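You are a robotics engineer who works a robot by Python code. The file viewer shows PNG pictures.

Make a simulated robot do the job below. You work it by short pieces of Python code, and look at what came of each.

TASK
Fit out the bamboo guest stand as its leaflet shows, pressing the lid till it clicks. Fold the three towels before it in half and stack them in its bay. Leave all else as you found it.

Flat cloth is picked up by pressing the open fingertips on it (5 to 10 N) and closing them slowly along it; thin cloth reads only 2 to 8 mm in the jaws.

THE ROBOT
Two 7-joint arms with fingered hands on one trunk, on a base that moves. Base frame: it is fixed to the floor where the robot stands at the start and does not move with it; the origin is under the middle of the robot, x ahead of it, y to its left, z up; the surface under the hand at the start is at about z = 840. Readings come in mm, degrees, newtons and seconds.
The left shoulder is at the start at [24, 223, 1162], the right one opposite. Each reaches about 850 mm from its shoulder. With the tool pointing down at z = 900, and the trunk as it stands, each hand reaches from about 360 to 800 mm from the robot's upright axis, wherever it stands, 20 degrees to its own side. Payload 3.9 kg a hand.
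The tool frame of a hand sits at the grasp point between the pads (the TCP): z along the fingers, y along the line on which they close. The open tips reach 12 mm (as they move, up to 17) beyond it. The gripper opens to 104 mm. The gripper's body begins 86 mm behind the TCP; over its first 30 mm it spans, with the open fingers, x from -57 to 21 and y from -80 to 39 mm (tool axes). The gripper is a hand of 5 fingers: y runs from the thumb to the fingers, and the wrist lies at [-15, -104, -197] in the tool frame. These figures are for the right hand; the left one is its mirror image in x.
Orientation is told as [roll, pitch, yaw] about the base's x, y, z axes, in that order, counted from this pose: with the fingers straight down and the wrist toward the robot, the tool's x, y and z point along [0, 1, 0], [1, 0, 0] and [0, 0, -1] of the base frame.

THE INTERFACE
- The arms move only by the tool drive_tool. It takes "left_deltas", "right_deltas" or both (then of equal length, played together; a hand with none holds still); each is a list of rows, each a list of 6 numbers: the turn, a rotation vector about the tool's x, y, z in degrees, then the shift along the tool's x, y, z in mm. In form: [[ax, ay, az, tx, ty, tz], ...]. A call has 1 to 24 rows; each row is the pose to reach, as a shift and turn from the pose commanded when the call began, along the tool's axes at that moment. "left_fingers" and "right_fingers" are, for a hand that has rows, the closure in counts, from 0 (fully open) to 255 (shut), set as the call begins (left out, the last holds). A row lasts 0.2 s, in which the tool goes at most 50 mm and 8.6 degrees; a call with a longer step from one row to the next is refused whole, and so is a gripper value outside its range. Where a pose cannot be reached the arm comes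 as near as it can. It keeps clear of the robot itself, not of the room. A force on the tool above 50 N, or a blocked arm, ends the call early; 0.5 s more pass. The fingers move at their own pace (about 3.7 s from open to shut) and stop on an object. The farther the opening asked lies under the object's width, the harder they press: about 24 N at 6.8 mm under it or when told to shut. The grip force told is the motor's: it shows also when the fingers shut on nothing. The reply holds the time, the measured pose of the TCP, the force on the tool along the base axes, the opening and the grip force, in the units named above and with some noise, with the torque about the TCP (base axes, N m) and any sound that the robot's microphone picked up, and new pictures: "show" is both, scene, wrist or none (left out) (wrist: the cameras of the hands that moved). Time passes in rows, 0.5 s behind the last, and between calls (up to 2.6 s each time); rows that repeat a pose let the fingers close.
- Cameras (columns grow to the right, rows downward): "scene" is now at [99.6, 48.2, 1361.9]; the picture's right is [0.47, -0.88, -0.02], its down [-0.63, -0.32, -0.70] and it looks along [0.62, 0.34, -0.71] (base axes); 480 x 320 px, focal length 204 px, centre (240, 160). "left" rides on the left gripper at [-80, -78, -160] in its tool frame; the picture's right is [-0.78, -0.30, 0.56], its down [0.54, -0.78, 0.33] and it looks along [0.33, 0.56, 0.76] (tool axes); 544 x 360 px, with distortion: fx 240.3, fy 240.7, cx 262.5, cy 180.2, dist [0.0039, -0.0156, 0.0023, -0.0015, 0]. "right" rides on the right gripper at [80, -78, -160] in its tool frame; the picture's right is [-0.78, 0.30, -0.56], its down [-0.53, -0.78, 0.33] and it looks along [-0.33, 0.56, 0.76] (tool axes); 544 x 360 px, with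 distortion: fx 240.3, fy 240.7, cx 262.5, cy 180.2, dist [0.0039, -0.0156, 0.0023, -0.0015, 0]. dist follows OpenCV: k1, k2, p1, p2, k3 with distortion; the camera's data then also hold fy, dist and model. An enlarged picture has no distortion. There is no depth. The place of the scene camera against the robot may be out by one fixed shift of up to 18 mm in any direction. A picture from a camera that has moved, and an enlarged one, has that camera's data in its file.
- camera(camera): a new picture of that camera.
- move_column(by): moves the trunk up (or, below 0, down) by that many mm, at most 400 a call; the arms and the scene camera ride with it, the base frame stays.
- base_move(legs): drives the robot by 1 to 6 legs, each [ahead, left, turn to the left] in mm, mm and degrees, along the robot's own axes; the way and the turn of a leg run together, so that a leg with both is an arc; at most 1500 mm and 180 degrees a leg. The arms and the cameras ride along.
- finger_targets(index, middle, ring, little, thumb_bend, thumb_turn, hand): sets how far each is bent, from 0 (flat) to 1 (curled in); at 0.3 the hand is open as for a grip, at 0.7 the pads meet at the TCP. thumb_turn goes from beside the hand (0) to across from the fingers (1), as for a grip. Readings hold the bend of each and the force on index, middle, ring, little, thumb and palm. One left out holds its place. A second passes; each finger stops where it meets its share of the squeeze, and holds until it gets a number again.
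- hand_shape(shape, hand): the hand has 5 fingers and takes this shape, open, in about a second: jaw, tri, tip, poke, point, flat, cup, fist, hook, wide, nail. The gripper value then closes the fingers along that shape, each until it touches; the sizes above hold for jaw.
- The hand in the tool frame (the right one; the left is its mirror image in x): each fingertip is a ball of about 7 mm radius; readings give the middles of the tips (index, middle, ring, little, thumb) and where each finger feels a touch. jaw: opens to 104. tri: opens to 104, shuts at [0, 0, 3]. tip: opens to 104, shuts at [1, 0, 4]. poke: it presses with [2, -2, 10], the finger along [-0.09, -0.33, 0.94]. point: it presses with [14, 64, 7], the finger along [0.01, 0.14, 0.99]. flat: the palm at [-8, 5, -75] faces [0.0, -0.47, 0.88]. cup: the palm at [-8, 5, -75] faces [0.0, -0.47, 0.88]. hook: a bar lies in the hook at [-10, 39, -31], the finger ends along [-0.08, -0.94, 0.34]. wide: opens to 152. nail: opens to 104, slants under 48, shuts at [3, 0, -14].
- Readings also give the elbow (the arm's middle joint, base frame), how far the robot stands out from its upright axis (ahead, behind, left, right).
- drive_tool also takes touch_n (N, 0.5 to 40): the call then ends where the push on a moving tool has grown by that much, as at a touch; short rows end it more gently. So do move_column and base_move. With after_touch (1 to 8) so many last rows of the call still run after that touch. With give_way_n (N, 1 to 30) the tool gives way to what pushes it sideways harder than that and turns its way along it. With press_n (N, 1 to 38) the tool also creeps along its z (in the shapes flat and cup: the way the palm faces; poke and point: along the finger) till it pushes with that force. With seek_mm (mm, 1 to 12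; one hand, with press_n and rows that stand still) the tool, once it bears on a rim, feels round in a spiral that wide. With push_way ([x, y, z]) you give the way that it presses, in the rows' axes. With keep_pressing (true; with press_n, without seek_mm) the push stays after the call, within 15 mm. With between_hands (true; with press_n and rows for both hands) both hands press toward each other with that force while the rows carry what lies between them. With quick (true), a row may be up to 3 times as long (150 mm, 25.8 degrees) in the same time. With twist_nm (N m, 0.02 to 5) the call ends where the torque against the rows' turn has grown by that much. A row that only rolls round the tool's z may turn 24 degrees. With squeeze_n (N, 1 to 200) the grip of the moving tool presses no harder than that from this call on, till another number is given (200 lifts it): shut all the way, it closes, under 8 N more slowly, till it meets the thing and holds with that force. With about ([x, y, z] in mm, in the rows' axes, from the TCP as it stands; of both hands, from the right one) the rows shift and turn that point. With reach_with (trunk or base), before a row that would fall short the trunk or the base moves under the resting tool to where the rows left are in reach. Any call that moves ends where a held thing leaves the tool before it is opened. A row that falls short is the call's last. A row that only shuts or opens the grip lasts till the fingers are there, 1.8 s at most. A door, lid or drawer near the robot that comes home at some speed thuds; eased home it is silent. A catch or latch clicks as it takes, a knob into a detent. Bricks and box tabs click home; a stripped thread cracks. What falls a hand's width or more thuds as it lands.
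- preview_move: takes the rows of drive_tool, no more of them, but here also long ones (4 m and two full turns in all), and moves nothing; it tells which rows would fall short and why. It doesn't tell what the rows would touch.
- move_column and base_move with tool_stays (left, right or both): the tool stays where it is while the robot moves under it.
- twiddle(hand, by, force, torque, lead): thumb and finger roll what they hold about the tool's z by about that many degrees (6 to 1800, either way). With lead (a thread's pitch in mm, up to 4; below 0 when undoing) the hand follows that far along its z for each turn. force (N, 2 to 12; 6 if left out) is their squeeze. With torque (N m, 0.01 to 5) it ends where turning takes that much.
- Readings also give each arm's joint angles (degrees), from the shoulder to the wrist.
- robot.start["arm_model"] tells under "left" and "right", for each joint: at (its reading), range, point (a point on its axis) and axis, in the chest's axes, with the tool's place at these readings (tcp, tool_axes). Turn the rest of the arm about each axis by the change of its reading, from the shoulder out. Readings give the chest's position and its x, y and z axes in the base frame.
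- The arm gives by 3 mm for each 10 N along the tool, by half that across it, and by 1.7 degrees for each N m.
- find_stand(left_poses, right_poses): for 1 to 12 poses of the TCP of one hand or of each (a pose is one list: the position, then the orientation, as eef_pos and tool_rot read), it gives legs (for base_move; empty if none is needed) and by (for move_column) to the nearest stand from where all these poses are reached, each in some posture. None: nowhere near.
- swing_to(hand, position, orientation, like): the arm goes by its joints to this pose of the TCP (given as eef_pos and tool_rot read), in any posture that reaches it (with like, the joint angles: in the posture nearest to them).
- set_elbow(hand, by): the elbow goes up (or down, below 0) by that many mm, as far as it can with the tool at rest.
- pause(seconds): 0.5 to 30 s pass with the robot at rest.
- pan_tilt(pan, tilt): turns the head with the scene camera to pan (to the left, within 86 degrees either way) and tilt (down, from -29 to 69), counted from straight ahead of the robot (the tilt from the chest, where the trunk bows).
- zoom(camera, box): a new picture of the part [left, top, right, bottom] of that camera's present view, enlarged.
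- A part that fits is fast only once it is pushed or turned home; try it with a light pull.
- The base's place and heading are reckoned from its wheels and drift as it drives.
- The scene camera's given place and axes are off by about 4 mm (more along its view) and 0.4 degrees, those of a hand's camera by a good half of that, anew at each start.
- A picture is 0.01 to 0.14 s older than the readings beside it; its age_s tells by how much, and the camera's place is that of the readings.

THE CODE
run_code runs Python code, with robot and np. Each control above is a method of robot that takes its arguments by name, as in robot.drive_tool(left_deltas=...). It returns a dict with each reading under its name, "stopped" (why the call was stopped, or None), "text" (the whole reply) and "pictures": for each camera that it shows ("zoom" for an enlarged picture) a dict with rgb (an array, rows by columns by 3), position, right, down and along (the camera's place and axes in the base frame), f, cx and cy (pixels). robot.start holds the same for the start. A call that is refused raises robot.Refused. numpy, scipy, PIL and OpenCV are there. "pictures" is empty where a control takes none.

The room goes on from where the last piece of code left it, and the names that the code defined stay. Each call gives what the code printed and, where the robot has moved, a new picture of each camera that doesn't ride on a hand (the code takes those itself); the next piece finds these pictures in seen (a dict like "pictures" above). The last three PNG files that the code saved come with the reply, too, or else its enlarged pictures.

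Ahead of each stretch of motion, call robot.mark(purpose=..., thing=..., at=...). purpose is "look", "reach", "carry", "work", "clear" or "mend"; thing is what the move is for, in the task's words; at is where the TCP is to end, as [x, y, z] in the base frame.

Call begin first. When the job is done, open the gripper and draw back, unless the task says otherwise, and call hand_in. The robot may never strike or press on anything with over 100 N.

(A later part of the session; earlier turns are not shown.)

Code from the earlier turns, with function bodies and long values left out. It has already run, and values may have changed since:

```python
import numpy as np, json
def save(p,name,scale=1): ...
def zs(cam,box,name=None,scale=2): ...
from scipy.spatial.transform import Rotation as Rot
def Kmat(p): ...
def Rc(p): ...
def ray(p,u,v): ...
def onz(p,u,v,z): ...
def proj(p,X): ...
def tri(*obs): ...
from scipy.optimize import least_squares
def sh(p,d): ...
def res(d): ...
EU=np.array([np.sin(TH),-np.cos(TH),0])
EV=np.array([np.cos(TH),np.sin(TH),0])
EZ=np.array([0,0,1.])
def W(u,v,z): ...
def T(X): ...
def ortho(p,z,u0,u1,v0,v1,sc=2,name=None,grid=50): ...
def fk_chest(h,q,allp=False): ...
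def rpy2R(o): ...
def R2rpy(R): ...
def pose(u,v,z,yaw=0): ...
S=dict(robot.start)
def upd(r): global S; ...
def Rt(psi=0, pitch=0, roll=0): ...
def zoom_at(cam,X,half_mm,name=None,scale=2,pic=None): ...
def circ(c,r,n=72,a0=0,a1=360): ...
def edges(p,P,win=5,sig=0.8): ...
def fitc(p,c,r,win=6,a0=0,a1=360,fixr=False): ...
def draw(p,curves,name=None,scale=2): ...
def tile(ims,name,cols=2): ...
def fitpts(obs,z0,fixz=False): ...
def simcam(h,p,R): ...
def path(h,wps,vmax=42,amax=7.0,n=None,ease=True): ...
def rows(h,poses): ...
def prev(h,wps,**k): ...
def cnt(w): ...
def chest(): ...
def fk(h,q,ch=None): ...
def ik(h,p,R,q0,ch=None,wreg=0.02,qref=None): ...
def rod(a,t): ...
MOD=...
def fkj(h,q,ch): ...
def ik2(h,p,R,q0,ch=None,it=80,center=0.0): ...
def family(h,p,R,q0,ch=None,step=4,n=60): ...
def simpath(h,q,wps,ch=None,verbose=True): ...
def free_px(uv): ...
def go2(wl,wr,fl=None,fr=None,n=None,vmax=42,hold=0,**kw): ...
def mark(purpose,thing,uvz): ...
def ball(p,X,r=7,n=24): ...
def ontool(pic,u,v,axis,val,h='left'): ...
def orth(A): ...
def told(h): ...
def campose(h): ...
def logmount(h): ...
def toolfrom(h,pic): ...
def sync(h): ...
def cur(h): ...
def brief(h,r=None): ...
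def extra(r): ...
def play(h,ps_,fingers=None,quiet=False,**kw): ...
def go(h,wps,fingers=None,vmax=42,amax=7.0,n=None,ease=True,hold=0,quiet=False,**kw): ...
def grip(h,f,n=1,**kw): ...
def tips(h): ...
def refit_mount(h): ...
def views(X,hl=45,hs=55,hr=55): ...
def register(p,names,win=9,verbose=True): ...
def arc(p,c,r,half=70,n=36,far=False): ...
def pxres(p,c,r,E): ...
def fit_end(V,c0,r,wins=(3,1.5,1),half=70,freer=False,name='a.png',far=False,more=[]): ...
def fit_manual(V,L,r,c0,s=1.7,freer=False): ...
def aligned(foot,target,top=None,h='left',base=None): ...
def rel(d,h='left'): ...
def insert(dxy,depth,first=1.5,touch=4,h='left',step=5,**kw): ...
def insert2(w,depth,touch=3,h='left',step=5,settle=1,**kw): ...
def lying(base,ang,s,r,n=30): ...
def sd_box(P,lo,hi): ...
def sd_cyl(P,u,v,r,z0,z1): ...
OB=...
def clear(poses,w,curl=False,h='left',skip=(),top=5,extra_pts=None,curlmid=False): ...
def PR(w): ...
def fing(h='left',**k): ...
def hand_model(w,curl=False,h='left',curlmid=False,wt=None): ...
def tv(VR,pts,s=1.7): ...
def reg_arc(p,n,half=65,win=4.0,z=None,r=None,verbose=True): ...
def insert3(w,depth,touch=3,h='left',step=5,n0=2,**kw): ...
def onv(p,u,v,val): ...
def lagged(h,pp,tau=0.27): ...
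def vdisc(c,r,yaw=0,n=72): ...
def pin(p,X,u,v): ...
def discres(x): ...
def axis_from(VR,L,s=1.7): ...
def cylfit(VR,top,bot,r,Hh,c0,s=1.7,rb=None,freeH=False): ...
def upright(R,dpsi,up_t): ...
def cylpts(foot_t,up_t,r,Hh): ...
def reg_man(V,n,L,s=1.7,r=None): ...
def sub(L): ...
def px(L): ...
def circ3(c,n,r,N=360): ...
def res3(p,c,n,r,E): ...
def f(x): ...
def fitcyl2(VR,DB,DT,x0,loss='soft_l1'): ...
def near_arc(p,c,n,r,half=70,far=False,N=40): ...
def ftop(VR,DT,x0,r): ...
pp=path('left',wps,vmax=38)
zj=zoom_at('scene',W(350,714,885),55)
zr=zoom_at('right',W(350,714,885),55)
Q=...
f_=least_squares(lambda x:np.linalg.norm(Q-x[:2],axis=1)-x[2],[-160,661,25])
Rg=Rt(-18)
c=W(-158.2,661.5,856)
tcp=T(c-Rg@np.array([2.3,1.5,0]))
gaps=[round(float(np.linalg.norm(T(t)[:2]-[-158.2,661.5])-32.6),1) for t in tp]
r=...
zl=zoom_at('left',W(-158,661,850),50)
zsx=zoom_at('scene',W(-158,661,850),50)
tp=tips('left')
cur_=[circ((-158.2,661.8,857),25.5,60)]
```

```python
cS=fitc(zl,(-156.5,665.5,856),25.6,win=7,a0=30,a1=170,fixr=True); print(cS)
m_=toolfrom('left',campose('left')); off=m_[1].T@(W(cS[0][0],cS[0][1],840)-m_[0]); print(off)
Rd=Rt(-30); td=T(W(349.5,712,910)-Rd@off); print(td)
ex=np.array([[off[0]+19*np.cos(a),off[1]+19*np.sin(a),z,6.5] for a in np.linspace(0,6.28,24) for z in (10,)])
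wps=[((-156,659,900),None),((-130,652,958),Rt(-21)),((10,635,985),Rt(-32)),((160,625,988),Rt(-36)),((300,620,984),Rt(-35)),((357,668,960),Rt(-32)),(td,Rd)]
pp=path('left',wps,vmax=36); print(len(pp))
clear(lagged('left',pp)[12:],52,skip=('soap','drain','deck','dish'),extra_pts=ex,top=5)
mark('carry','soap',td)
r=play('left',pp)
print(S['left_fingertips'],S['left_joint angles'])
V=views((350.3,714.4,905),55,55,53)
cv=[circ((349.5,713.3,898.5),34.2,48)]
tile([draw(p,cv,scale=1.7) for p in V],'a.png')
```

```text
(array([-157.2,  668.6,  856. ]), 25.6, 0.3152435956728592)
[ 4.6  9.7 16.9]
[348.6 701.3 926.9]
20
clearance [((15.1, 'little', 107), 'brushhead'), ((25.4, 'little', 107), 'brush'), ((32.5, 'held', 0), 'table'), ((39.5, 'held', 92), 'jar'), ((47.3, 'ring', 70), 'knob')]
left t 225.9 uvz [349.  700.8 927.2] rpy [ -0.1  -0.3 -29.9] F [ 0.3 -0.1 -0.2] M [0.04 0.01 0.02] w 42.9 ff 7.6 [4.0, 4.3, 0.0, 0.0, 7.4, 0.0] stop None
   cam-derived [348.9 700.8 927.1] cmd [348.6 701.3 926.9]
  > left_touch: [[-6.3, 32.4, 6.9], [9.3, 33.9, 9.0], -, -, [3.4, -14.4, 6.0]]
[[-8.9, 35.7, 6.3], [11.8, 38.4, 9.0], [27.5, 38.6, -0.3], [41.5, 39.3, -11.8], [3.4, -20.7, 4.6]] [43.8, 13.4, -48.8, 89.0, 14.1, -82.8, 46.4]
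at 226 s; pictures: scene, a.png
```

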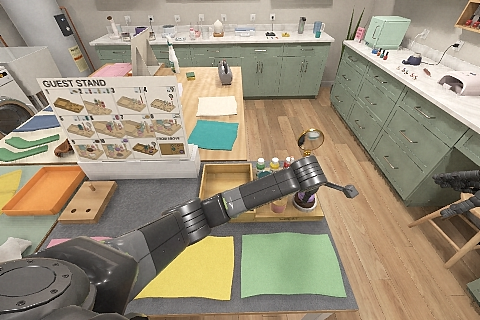

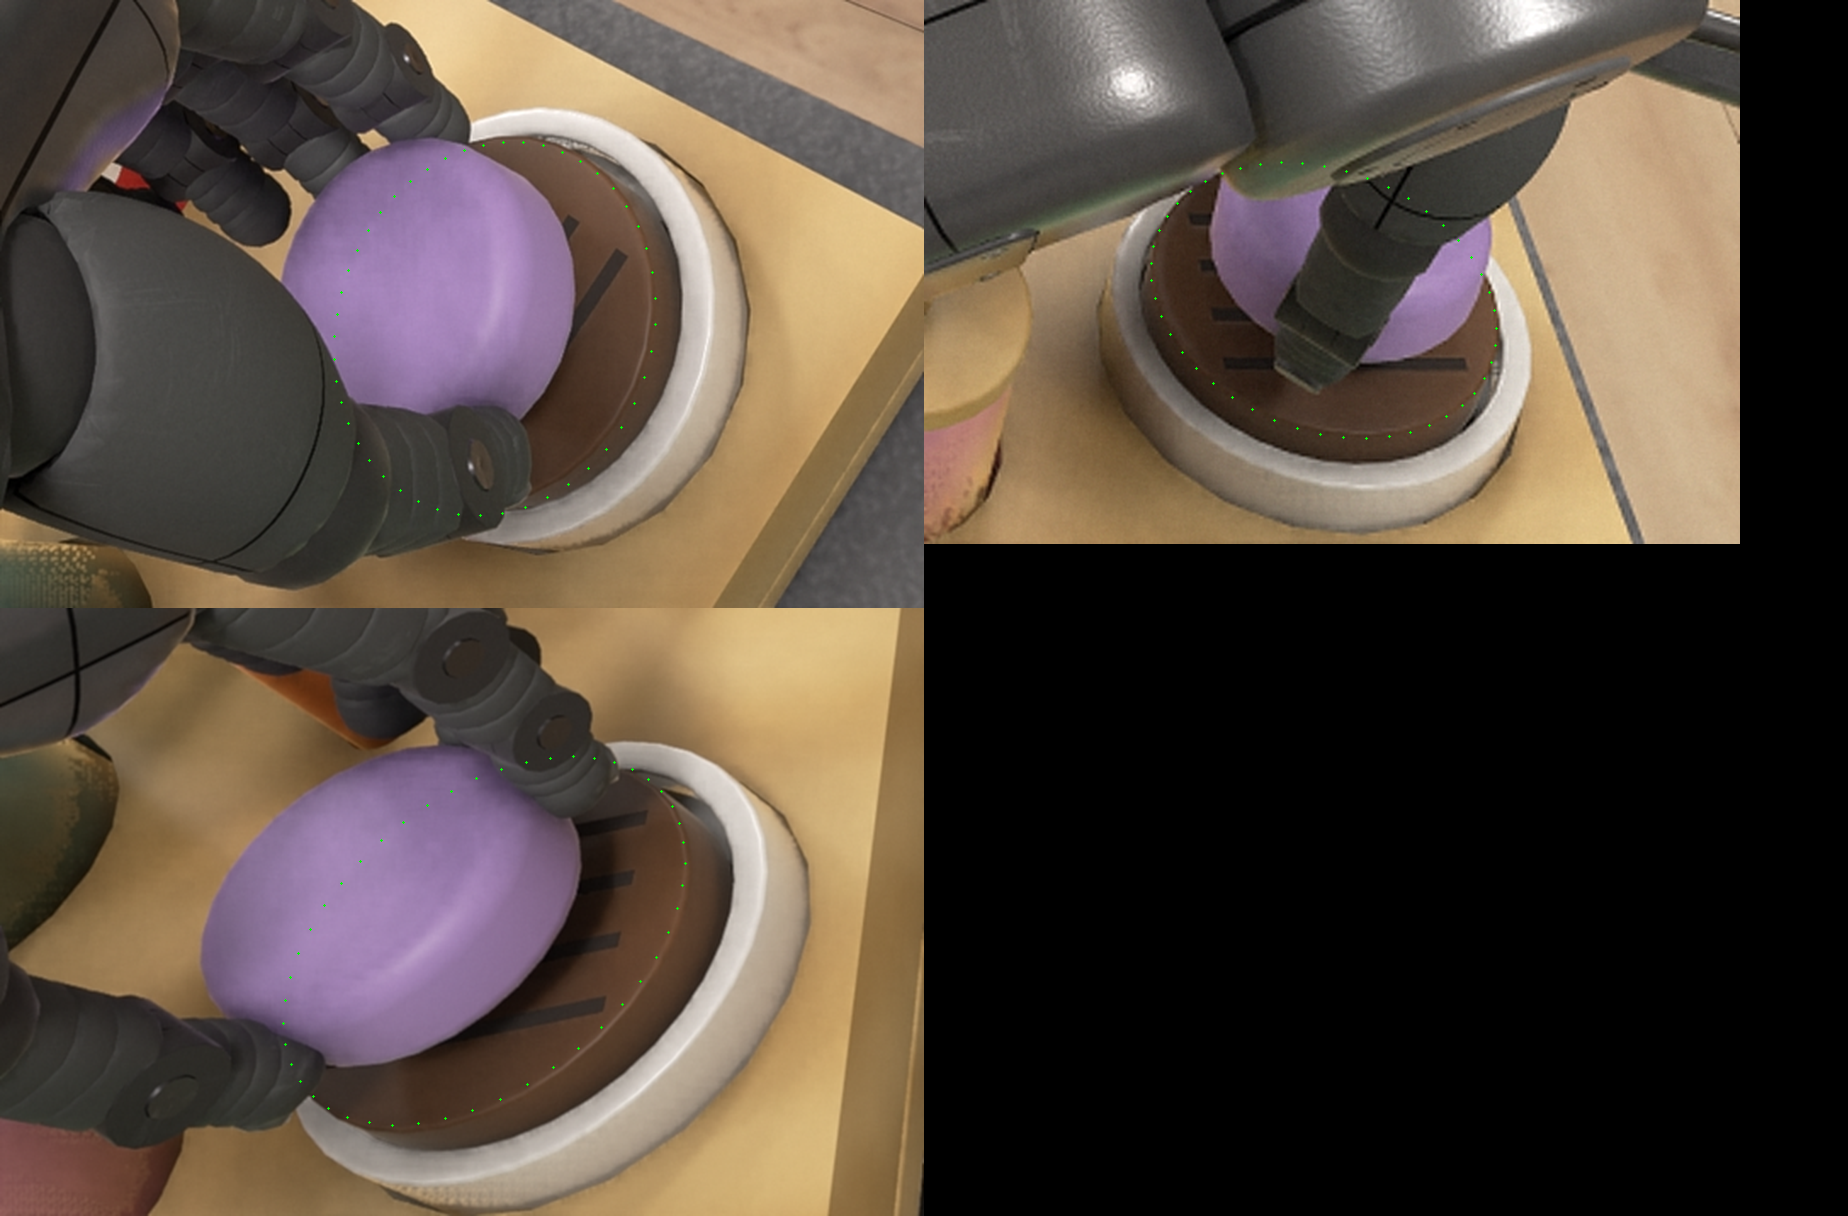

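```python
VR=[reg_arc(p,'rec',half=60,win=1.5,verbose=True) for p in [sh(V[0],-W(1.5,0.7,0)),sh(V[1],-W(0.3,0.3,0)),sh(V[2],-W(1.0,-1.6,0))]]
DB=px([[(550,205),(570,250),(575,300),(563,355),(535,405)],[(1213,255),(1235,300),(1270,332),(1380,362),(1430,352),(1470,315)],[(581,850),(575,895),(548,950),(500,1005),(440,1048),(370,1066)]])
DT=px([[(283,275),(305,210),(355,160),(420,138)],[(1491,235)],[(202,950),(215,890),(265,825),(345,768),(420,746)]])
x,c,n=fitcyl2(VR,DB,DT,[349,712,912,0,0,13,25.5])
sync('left')
w=aligned(T(c-n*3),(349.5,713.2,904),T(c+n*30)); print(w[0],R2rpy(Rot.from_euler('z',-29,degrees=True).as_matrix()@w[1]))
```

```text
reg rec [0.3 0.7] 0.08
    reg rec [0.8 0.7] 0.06
    reg rec [0.6 0.5] 0.09
[348.09 710.18 914.1    0.01  -0.01  14.78  25.53] [ 0.7 -0.5] res 0.17 0.93
[350.1 703.9 920. ] [ -1.   -0.3 -29.9]
at 226 s; pictures: none, as the robot has not moved
```

```python
mark('carry','soap',w[0]-np.array([0,0,5.5]))
r=insert3(w,9,touch=3,step=3,n0=2)
print(S['left_fingertips'])
V=views((350.3,714.4,900),55,55,53)
tile([draw(p,cv,scale=1.7) for p in V],'a.png')
```

```text
left t 227.9 uvz [350.2 704.1 915.5] rpy [ -0.9  -0.1 -30. ] F [0.3 0.2 1. ] M [ 0.05 -0.01  0.02] w 43.1 ff 7.9 [3.9, 4.7, 0.1, 0.1, 7.3, 0.1] stop stopped in row 6 (left hand): the force on the tool changed by as much as was asked; the commanded pose now lies on the row's line, as far along as the tool got
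   cam-derived [350.  704.1 915.3] cmd [350.  704.1 915.3]
  > left_touch: [[-6.1, 32.4, 6.4], [10.1, 33.5, 8.6], -, -, [2.6, -15.3, 5.8]]
  > stopped in row 6 (left hand): the force on the tool changed by as much as was asked; the commanded pose now lies on the row's line, as far along as the tool got
[[-8.9, 35.7, 6.3], [11.8, 38.4, 9.0], [27.5, 38.6, -0.3], [41.5, 39.3, -11.8], [3.4, -20.7, 4.6]]
at 228 s; pictures: scene, a.png
```

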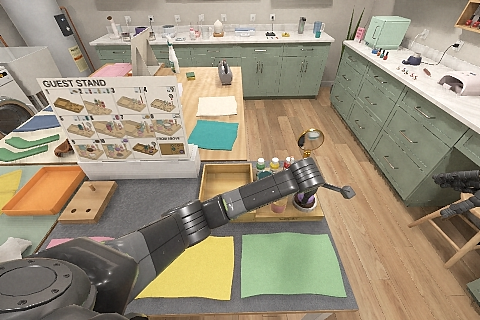

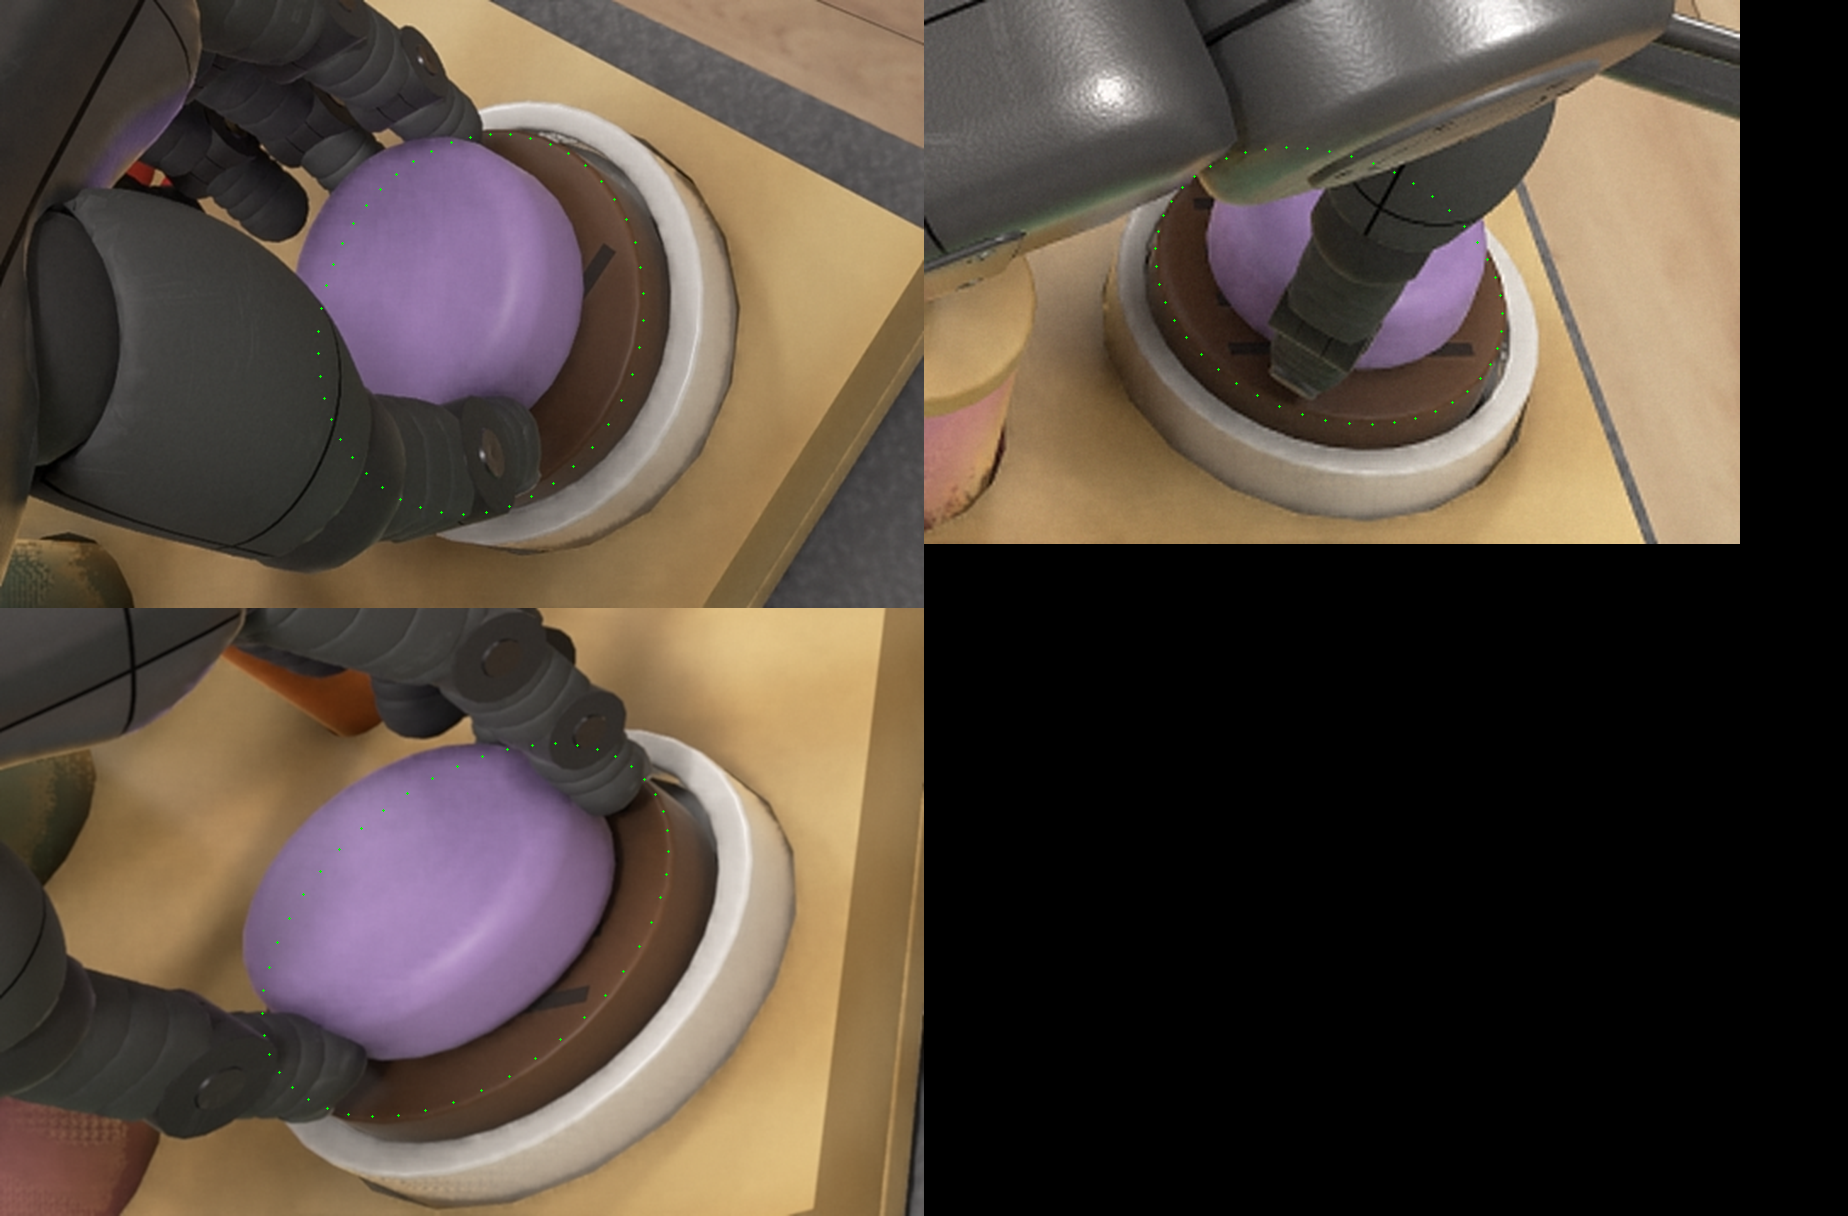

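```python
z1=zs('scene',[120,108,200,161.3],'a.png',2)
z2=zs('scene',[235,225,355,305],'b.png',2)
z3=zs('scene',[36,70,196,176.7],'c.png',3)
```

```text
at 228 s; pictures: a.png, b.png, c.png
```

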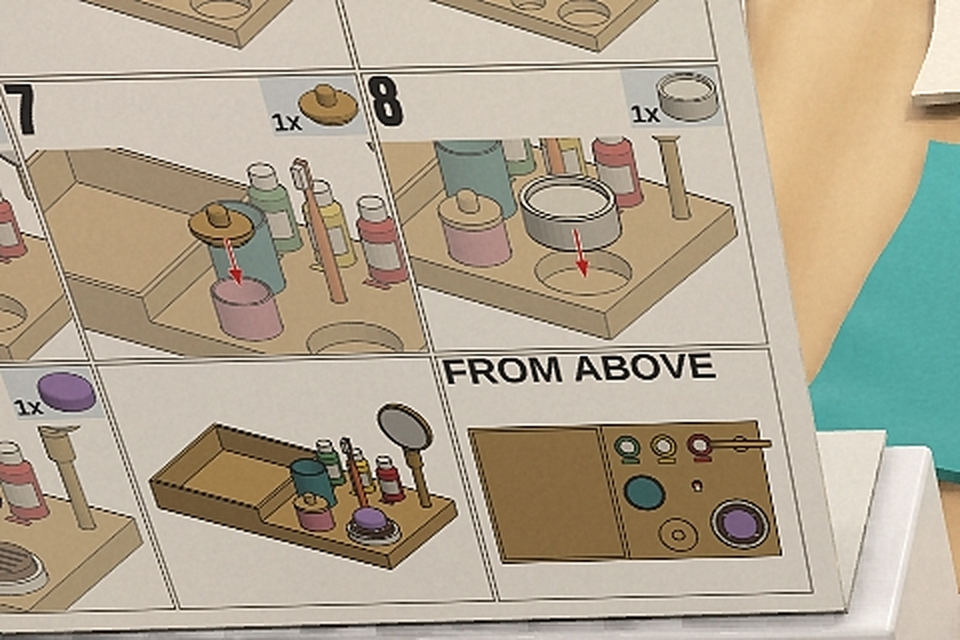

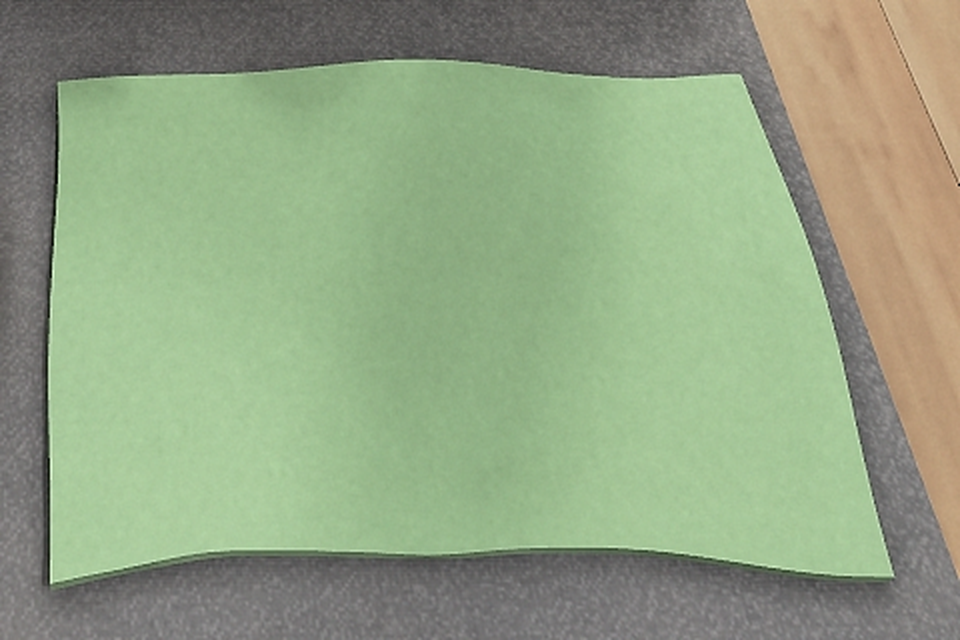

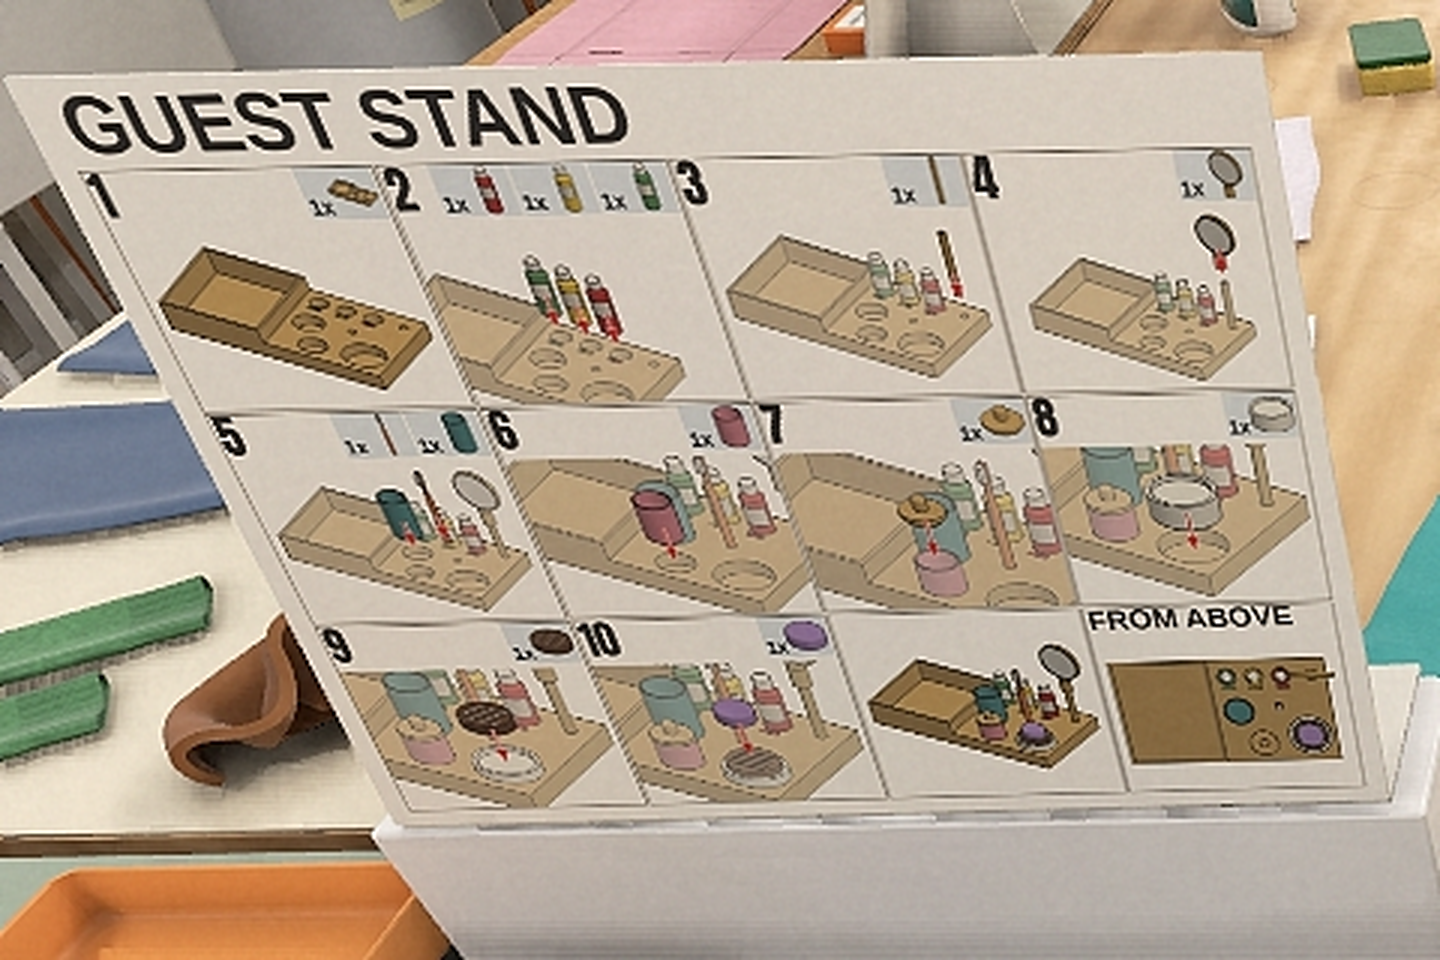

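```python
def chest_at(ub,vb,pb,zc):
    Rz=Rot.from_euler('z',29+pb,degrees=True).as_matrix(); return W(ub,vb,zc)+Rz@np.array([-26.5,-2,0]),Rz
print(T(np.array([234,-15,0.])),T(np.array(S['chest position'])))
def lean(R,a): # fingertips lean toward +v by a degrees
    return Rot.from_rotvec(EU*np.radians(a)).as_matrix()@R
print(T(lean(Rt(-90),20)[:,2]))
rng=np.random.default_rng(0)
def sols(h,uvz,R,ch,N=25):
    rg=MOD[h]['rg']; out=[]
    for k in range(N):
        q,e,P=ik2(h,W(*uvz),R,rg[:,0]+rng.random(7)*(rg[:,1]-rg[:,0]),ch,it=70,center=3)
        if e<1 and not any(np.abs(q-o[0]).max()<15 for o in out): out.append((q,P))
    return out
ch=chest_at(115,200,0,1266)
for h,uvz,R in (('left',(270,470,850),Rt(-90)),('right',(270,595,850),Rt(90)),('left',(-40,595,850),Rt(-90)),('right',(-40,470,850),Rt(90))):
    print(h,uvz)
    for q,P in sols(h,uvz,R,ch): print('   ',q.round(),'sh',T(P[1]).round(),'el',T(P[3]).round(),'wr',T(P[5]).round())
```

```text
[126.6 197.4   0. ] [ 115.7  173.2 1266.1]
[ 0.   0.3 -0.9]
left (270, 470, 850)
    [  93.  -10. -136.   99.   29.  -14.   71.] sh [-104.  213. 1267.] el [ -36.  534. 1268.] wr [ 165.  485. 1047.]
    [  67.    7. -107.   99. -125.   39. -166.] sh [-104.  213. 1267.] el [-124.  512. 1132.] wr [ 165.  485. 1047.]
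    [  83.   -1. -125.   99. -129.   23. -144.] sh [-104.  213. 1267.] el [ -81.  537. 1215.] wr [ 165.  485. 1047.]
    [ 102.  -20. -147.   99.  155.   13.  -42.] sh [-104.  213. 1267.] el [  21.  514. 1312.] wr [ 165.  485. 1047.]
    [  89.   -6. -132.   99. -139.   17. -127.] sh [-104.  213. 1267.] el [ -55.  537. 1248.] wr [ 165.  485. 1047.]
    [ 22.   1. -58.  99.  37. -75. -26.] sh [-104.  213. 1267.] el [-92. 347. 968.] wr [ 165.  485. 1047.]
right (270, 595, 850)
    [  19.   23.  -19.   95. -117.   91.  115.] sh [ 343.  213. 1266.] el [466. 328. 985.] wr [ 375.  610. 1047.]
    [  31.   40.  -45.   95. -100.   71.  122.] sh [ 343.  213. 1266.] el [ 543.  358. 1050.] wr [ 375.  610. 1047.]
    [ 53.  49. -78.  95. -84.  51. 123.] sh [ 343.  213. 1266.] el [ 576.  399. 1130.] wr [ 375.  610. 1047.]
    [  74.   48. -108.   95.  112.  -37.  -62.] sh [ 343.  213. 1266.] el [ 573.  436. 1195.] wr [ 374.  610. 1047.]
left (-40, 595, 850)
    [ 17.  21. -14.  95.  60. -94. -68.] sh [-104.  213. 1267.] el [-215.  323.  979.] wr [-145.  610. 1047.]
    [  22.   32.  -28.   95. -109.   82.  117.] sh [-104.  213. 1267.] el [-269.  336. 1012.] wr [-145.  610. 1047.]
    [ 97. -23. 146.  95. 100.  72.  15.] sh [-104.  213. 1267.] el [  13.  519. 1289.] wr [-145.  610. 1047.]
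    [ 23.  33. -29.  95.  72. -81. -62.] sh [-104.  213. 1267.] el [-273.  338. 1015.] wr [-145.  610. 1047.]
    [  78.   48. -114.   95.  -62.   34.  113.] sh [-104.  213. 1267.] el [-334.  440. 1211.] wr [-145.  610. 1047.]
    [ 34.  44. -51.  95.  84. -67. -59.] sh [-104.  213. 1267.] el [-318.  363. 1069.] wr [-145.  610. 1047.]
right (-40, 470, 850)
    [  29.    3.  -66.   97. -139.   70.  161.] sh [ 343.  213. 1266.] el [342. 381. 984.] wr [  64.  485. 1047.]
    [  73.    3. -114.   97. -125.   33. -159.] sh [ 343.  213. 1266.] el [ 341.  526. 1165.] wr [  64.  485. 1047.]
    [  85.   -4. -127.   97. -130.   21. -140.] sh [ 343.  213. 1266.] el [ 304.  537. 1225.] wr [  64.  485. 1047.]
    [  91.   -9. -134.   97. -142.   15. -120.] sh [ 343.  213. 1266.] el [ 276.  535. 1258.] wr [  64.  485. 1047.]
    [ 29.   3. -66.  97.  41. -70. -19.] sh [ 343.  213. 1266.] el [341. 380. 983.] wr [  64.  485. 1047.]
    [ 49.   8. -88.  97.  51. -54.  -2.] sh [ 343.  213. 1266.] el [ 367.  462. 1053.] wr [  64.  485. 1047.]
    [  94.  -12. -137.   97.   28.  -13.   74.] sh [ 343.  213. 1266.] el [ 263.  532. 1271.] wr [  65.  485. 1047.]
    [  76.    2. -117.   97.   55.  -31.   24.] sh [ 343.  213. 1266.] el [ 335.  529. 1177.] wr [  64.  485. 1047.]
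at 228 s; pictures: none, as the robot has not moved
```

```python
def keyposes(h,uc,ln=20):
    R=Rt(-90) if h=='left' else Rt(90); v0=590 if h=='left' else 470; v1=v0+244.5
    Rl=lean(R,ln if h=='left' else ln*0.5)
    return [((uc,v0,920),R),((uc,v0,850),R),((uc,v0,960),R),(((uc+150)/2,v0,1045),R),((150,(v0+v1)/2,1045),R),((150,v1,1030),Rl),((150,v1,975),Rl),((38,v1,895),Rl)]
def best(h,uvz,R,ch,q0):
    q,e,P=ik2(h,W(*uvz),R,q0,ch,it=60,center=3); rg=MOD[h]['rg']; m=np.minimum(q-rg[:,0],rg[:,1]-q)
    return q,e,m,P
for st in [(0,200,0,1266),(0,230,0,1266),(0,230,0,1190),(115,200,0,1266),(100,230,0,1200),(-170,220,0,1266)]:
    ch=chest_at(*st); print('stance',st)
    for uc in (270,-40,-346):
        s=''
        for h in ('left','right'):
            q=np.array([30,30,-40,95,60,-70,-50.]); worst=(999,);em=0
            for k,(uvz,R) in enumerate(keyposes(h,uc)):
                q,e,m,P=best(h,uvz,R,ch,q); em=max(em,e)
                if m.min()<worst[0]: worst=(round(m.min()),'q%d'%(m.argmin()+1),k)
            s+=f'  {h} err {em:5.1f} margin {worst}'
        print('  ',uc,s)
```

```text
stance (0, 200, 0, 1266)
   270   left err   2.7 margin (2, 'q2', 6)  right err   0.0 margin (10, 'q4', 3)
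   -40   left err   2.7 margin (1, 'q2', 6)  right err   0.0 margin (9, 'q4', 3)
   -346   left err   2.7 margin (1, 'q2', 6)  right err  20.4 margin (0, 'q2', 0)
stance (0, 230, 0, 1266)
   270   left err   0.0 margin (7, 'q2', 0)  right err   0.0 margin (5, 'q4', 3)
   -40   left err   0.0 margin (14, 'q2', 6)  right err   0.0 margin (4, 'q4', 3)
   -346   left err   0.0 margin (14, 'q2', 6)  right err  17.6 margin (0, 'q2', 0)
stance (0, 230, 0, 1190)
   270   left err   0.0 margin (8, 'q2', 0)  right err  64.8 margin (0, 'q1', 6)
   -40   left err   0.0 margin (16, 'q2', 5)  right err   0.0 margin (4, 'q4', 3)
   -346   left err   0.0 margin (16, 'q2', 5)  right err  19.5 margin (0, 'q2', 0)
stance (115, 200, 0, 1266)
   270   left err   0.0 margin (24, 'q2', 0)  right err   0.0 margin (8, 'q4', 3)
   -40   left err   0.0 margin (28, 'q2', 6)  right err   0.0 margin (19, 'q4', 3)
   -346   left err   0.0 margin (23, 'q6', 2)  right err 121.5 margin (0, 'q2', 0)
stance (100, 230, 0, 1200)
   270   left err   0.0 margin (23, 'q2', 0)  right err   0.0 margin (2, 'q4', 3)
   -40   left err   0.0 margin (27, 'q4', 2)  right err   0.0 margin (13, 'q4', 3)
   -346   left err   0.0 margin (22, 'q6', 2)  right err 107.2 margin (0, 'q2', 0)
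stance (-170, 220, 0, 1266)
   270   left err 112.6 margin (0, 'q2', 0)  right err  57.7 margin (0, 'q1', 5)
   -40   left err  76.1 margin (0, 'q2', 4)  right err   0.0 margin (8, 'q4', 3)
   -346   left err  76.1 margin (0, 'q2', 4)  right err   0.0 margin (5, 'q4', 3)
at 228 s; pictures: none, as the robot has not moved
```

```python
P0=robot.start.get('pictures',{}); print(P0.keys())
ims=[draw(p,[],scale=1.5) for p in P0.values()]+[draw(campose('right'),[],scale=1.5)]
tile(ims,'a.png')
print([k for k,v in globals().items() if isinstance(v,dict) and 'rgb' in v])
```

```text
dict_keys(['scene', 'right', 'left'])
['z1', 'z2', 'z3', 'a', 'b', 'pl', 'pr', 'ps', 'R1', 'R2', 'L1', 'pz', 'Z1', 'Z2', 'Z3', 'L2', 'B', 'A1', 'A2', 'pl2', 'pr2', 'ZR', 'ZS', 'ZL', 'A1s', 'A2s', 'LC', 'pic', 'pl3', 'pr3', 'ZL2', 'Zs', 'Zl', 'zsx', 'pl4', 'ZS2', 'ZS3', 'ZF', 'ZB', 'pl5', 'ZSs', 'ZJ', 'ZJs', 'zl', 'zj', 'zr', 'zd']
at 228 s; pictures: a.png
```

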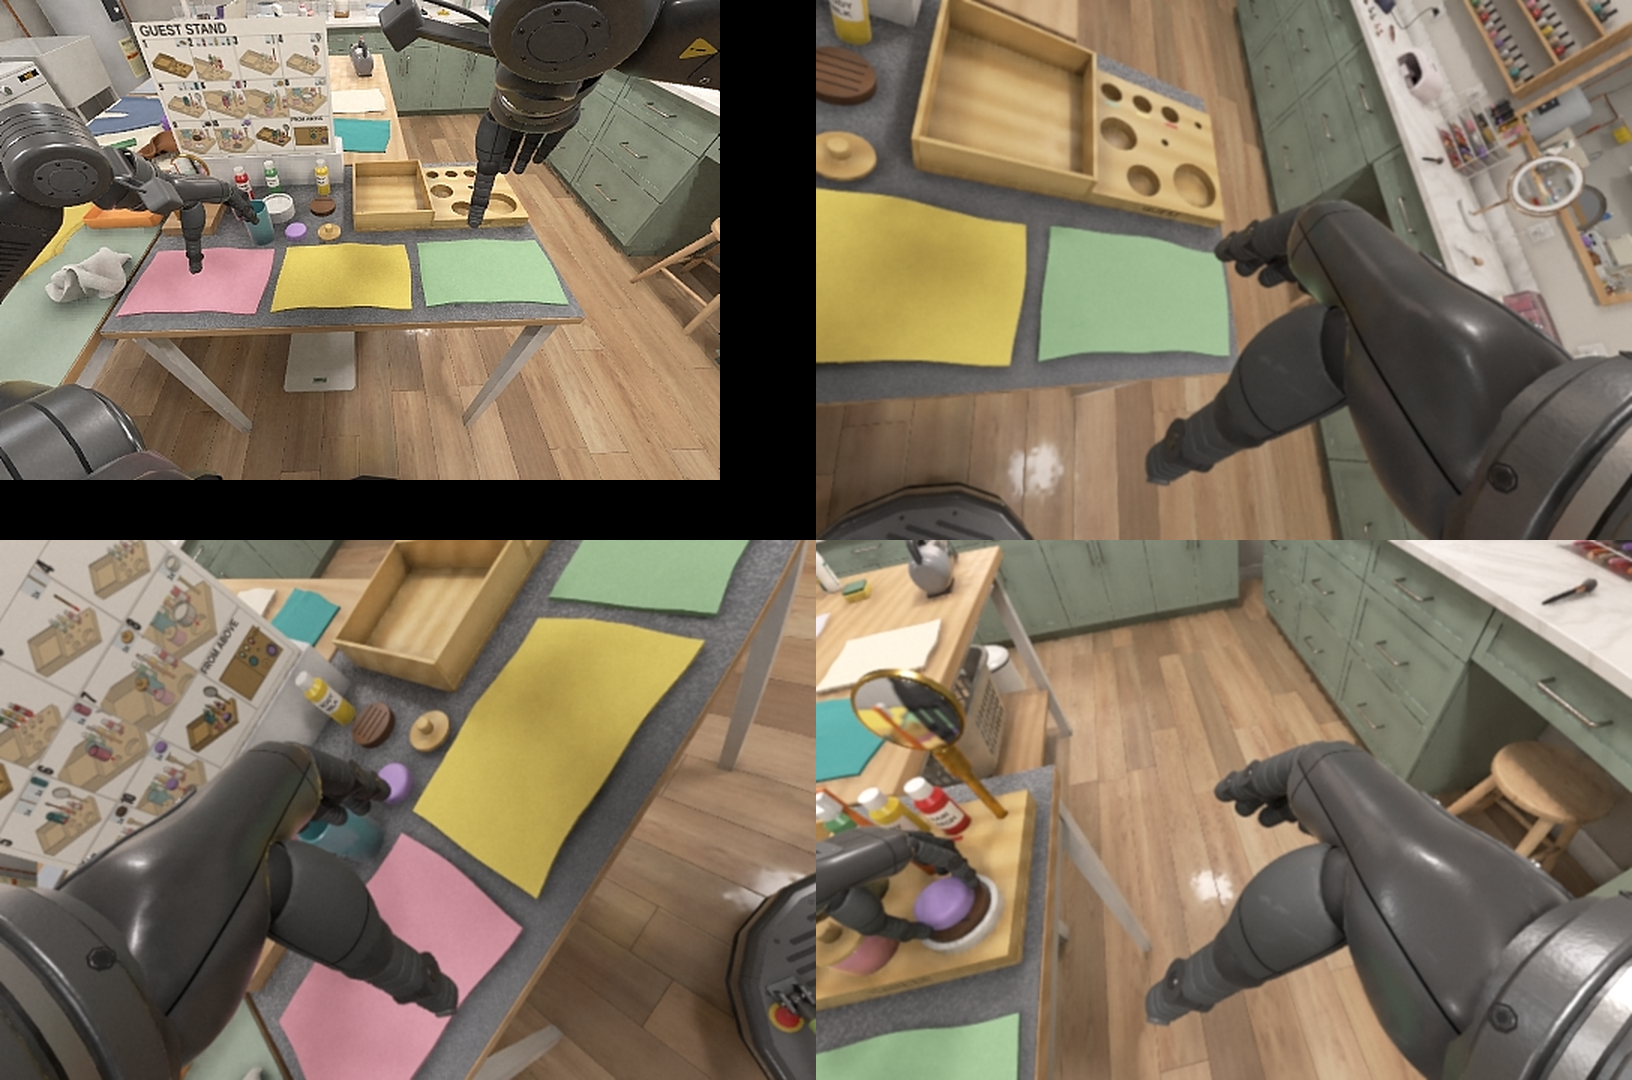

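```python
zg=zoom_at('scene',W(270,532,843),135)
ortho(zg,844,100,440,420,660,3,'a.png',grid=50)
OB['soap']=('c',349.5,713.2,25.6,898,919)
sync('left'); p_,R_=cur('left')
wps=[((351,704,945),None),((350,680,968),Rt(-36)),((315,615,972),Rt(-62)),((272,585,955),Rt(-90))]
pp=[(p_,R_),(p_+EZ*0.5,R_),(p_+EZ*2,R_)]+path('left',wps,vmax=36); print(len(pp))
clear(lagged('left',pp),72,skip=('soap','drain','dish','deck'),top=5)
simpath('left',np.array(S['left_joint angles']),[(w[0],w[1] if w[1] is not None else R_) for w in wps])
```

```text
14
clearance [((13.0, 'little', 21), 'brushhead'), ((22.0, 'little', 0), 'brush'), ((42.1, 'thumb', 10), 'jar'), ((57.6, 'thumb', 9), 'knob'), ((61.2, 'little', 15), 'red')]
    (351, 704, 945) [ 45.  13. -47.  90.  16. -84.  46.] err 0.0 elbow [   3.  553. 1049.]
    (350, 680, 968) [ 46.  14. -48.  95.  19. -88.  42.] err 0.0 elbow [  -1.  557. 1053.]
    (315, 615, 972) [ 42.  24. -48. 110.  35. -82.  24.] err 0.0 elbow [ -61.  559. 1048.]
    (272, 585, 955) [ 39.  34. -48. 113.  57. -73.  -4.] err 0.0 elbow [-119.  563. 1061.]
at 228 s; pictures: a.png
```

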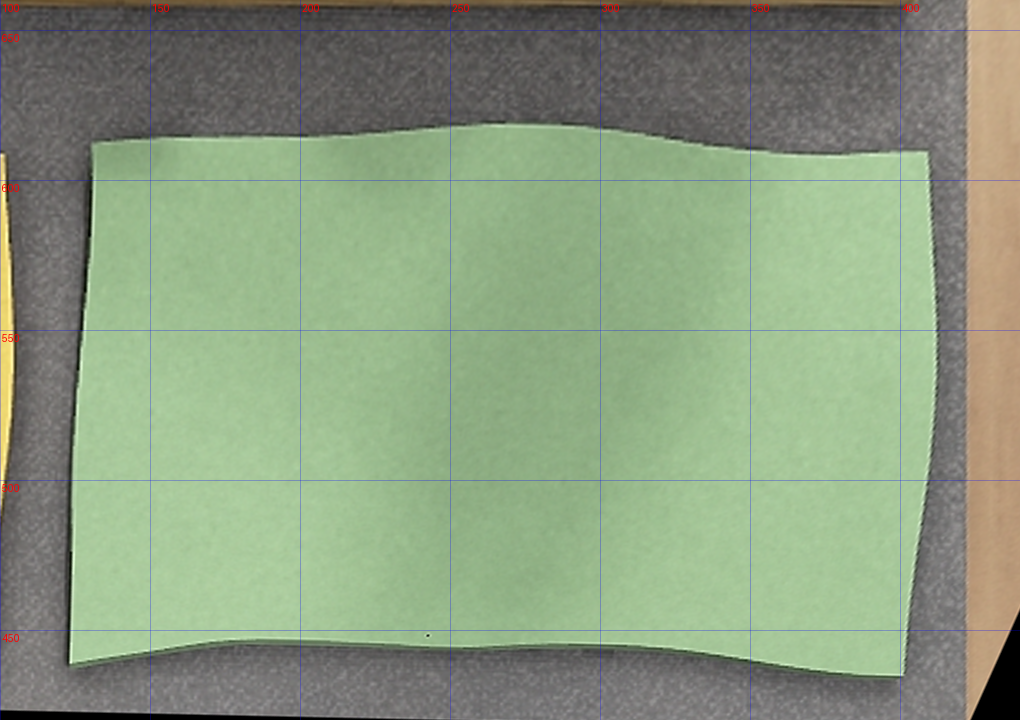

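```python
wps=[((351.5,703,938),None),((352,675,965),Rt(-36)),((315,612,970),Rt(-62)),((270,585,950),Rt(-90))]
pp=[(p_,R_),(p_+EZ*0.5,R_),(p_+EZ*2,R_)]+path('left',wps,vmax=36); print(len(pp))
clear(lagged('left',pp),72,skip=('soap','drain','dish','deck'),top=3)
mark('clear','soap',(270,585,950))
r=play('left',pp,fingers=cnt(72))
print(S['left_joint angles'])
zj=zoom_at('scene',W(300,770,920),130); zr=zoom_at('right',W(340,720,900),80)
tile([draw(zr,[],scale=1.7),draw(zj,[],scale=1.7)],'a.png')
```

```text
14
clearance [((13.5, 'little', 21), 'brushhead'), ((22.0, 'little', 0), 'brush'), ((42.1, 'thumb', 10), 'jar')]
left t 232.1 uvz [269.8 585.6 950.3] rpy [  0.1   0.1 -90.1] F [ 0.2 -0.   0.1] M [0.04 0.01 0.  ] w 73.5 ff 0.0 [0.0, 0.0, 0.0, 0.0, 0.0, 0.0] stop None
   cam-derived [269.8 585.7 950.3] cmd [270. 585. 950.]
[39.1, 34.3, -48.2, 112.9, 56.6, -72.7, -4.4]
at 232 s; pictures: scene, a.png
```

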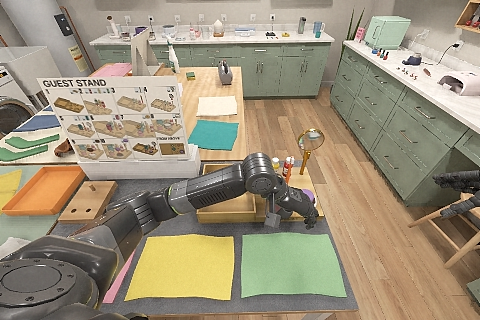

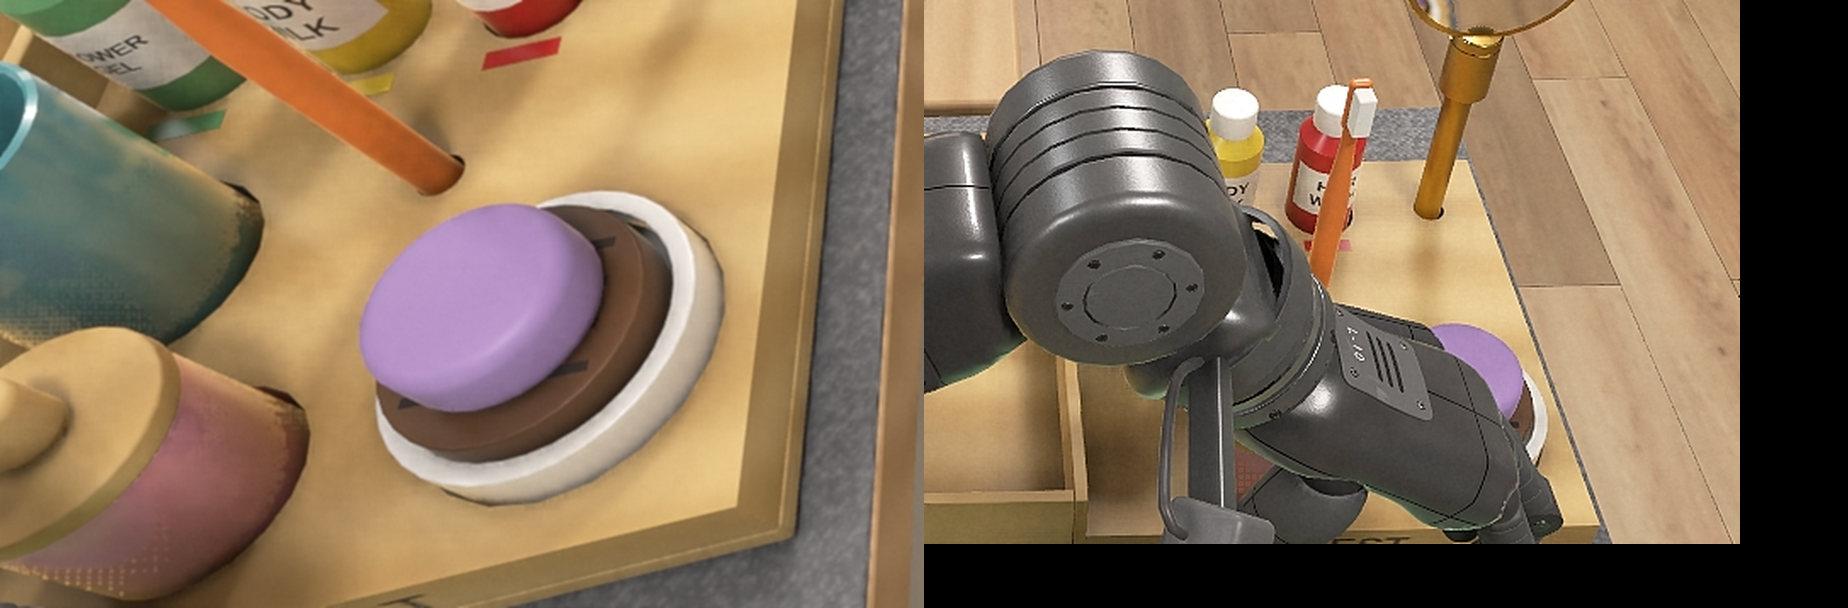

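```python
chN=chest_at(115,200,0,1266); chC=chest()
qT,e,P=ik2('right',W(330,455,975),Rt(90),[20,30,-30,115,70,-80,-50],chN,it=60,center=1); print(qT.round(),e,T(P[3]).round())
for q_,P_ in family('right',W(330,455,975),Rt(90),qT,chN,step=10,n=8): print('   ',q_.round(),T(P_[3]).round())
qR=np.array(S['right_joint angles']); print(qR)
pT,RT,_,_=fkj('right',qT,chC); print(T(pT),R2rpy(RT))
A,nm=hand_model(104,False,'right')
for t in np.linspace(0,1,11):
    p,R,P,_=fkj('right',qR+(qT-qR)*t,chC); X=p+A[:,:3]@R.T; X=np.stack([X@EU,X@EV,X[:,2]],1)
    print(round(t,1),T(p).round(),'z',T(R[:,2]).round(1),'min u',(X[:,0]-A[:,3]).min().round(),'max u',(X[:,0]+A[:,3]).max().round(),'max v',(X[:,1]+A[:,3]).max().round(),'min z',(X[:,2]-A[:,3]).min().round(),'el',T(P[3]).round())
```

```text
[  3.  58. -10. 133.  89. -81. -45.] 3.475019373036357e-13 [ 619.  244. 1092.]
    [   2.   28.    7.  133.   77. -114.  -49.] [497. 246. 979.]
    [   2.   34.    4.  133.   80. -107.  -48.] [527. 241. 996.]
    [   1.   40.    1.  133.   82. -100.  -47.] [ 554.  239. 1017.]
    [  1.  46.  -2. 133.  85. -94. -46.] [ 579.  239. 1040.]
    [  2.  53.  -6. 133.  87. -87. -46.] [ 601.  240. 1066.]
    [  3.  58. -10. 133.  89. -81. -45.] [ 619.  244. 1092.]
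    [  6.  64. -15. 133.  91. -75. -45.] [ 634.  248. 1119.]
    [  9.  68. -21. 133.  93. -70. -45.] [ 644.  253. 1142.]
    [ 14.  72. -27. 133.  94. -66. -46.] [ 651.  258. 1162.]
    [ 20.  74. -34. 133.  96. -63. -46.] [ 655.  262. 1178.]
    [ 26.  76. -42. 133.  97. -60. -46.] [ 658.  266. 1191.]
    [ 32.  78. -49. 133.  97. -58. -47.] [ 659.  269. 1202.]
    [ 39.  79. -56. 133.  98. -56. -47.] [ 661.  272. 1210.]
    [ 45.  80. -63. 133.  99. -55. -47.] [ 661.  274. 1218.]
[  77.2   58.7  -81.    86.7  -80.6   36.8 -145.7]
[437.2 315.7 974.3] [ 0.1 -0.1 90. ]
0.0 [ 615.  590. 1071.] z [-0.6  0.3 -0.8] min u 576.0 max u 745.0 max v 652.0 min z 1045.0 el [ 656.  128. 1226.]
0.1 [ 561.  614. 1129.] z [-0.8  0.5 -0.3] min u 517.0 max u 723.0 max v 673.0 min z 1078.0 el [ 653.  123. 1206.]
0.2 [ 551.  623. 1187.] z [-0.8  0.6  0.1] min u 509.0 max u 702.0 max v 679.0 min z 1111.0 el [ 649.  115. 1186.]
0.3 [ 577.  622. 1221.] z [-0.5  0.7  0.5] min u 545.0 max u 719.0 max v 674.0 min z 1113.0 el [ 644.  105. 1167.]
0.4 [ 618.  612. 1219.] z [-0.1  0.8  0.6] min u 544.0 max u 730.0 max v 661.0 min z 1106.0 el [ 638.   94. 1150.]
0.5 [ 651.  594. 1180.] z [0.3 0.8 0.5] min u 529.0 max u 713.0 max v 641.0 min z 1101.0 el [ 631.   80. 1134.]
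0.6 [ 658.  565. 1117.] z [0.6 0.8 0.2] min u 517.0 max u 697.0 max v 614.0 min z 1057.0 el [ 624.   64. 1121.]
0.7 [ 632.  524. 1050.] z [ 0.7  0.7 -0.3] min u 505.0 max u 683.0 max v 576.0 min z 1009.0 el [ 616.   47. 1110.]
0.8 [577. 468. 996.] z [ 0.5  0.5 -0.7] min u 494.0 max u 635.0 max v 528.0 min z 966.0 el [ 607.   29. 1101.]
0.9 [506. 398. 970.] z [ 0.3  0.3 -0.9] min u 436.0 max u 608.0 max v 466.0 min z 950.0 el [ 597.   10. 1095.]
1.0 [437. 316. 974.] z [-0. -0. -1.] min u 374.0 max u 598.0 max v 390.0 min z 963.0 el [ 588.   -9. 1092.]
at 232 s; pictures: none, as the robot has not moved
```

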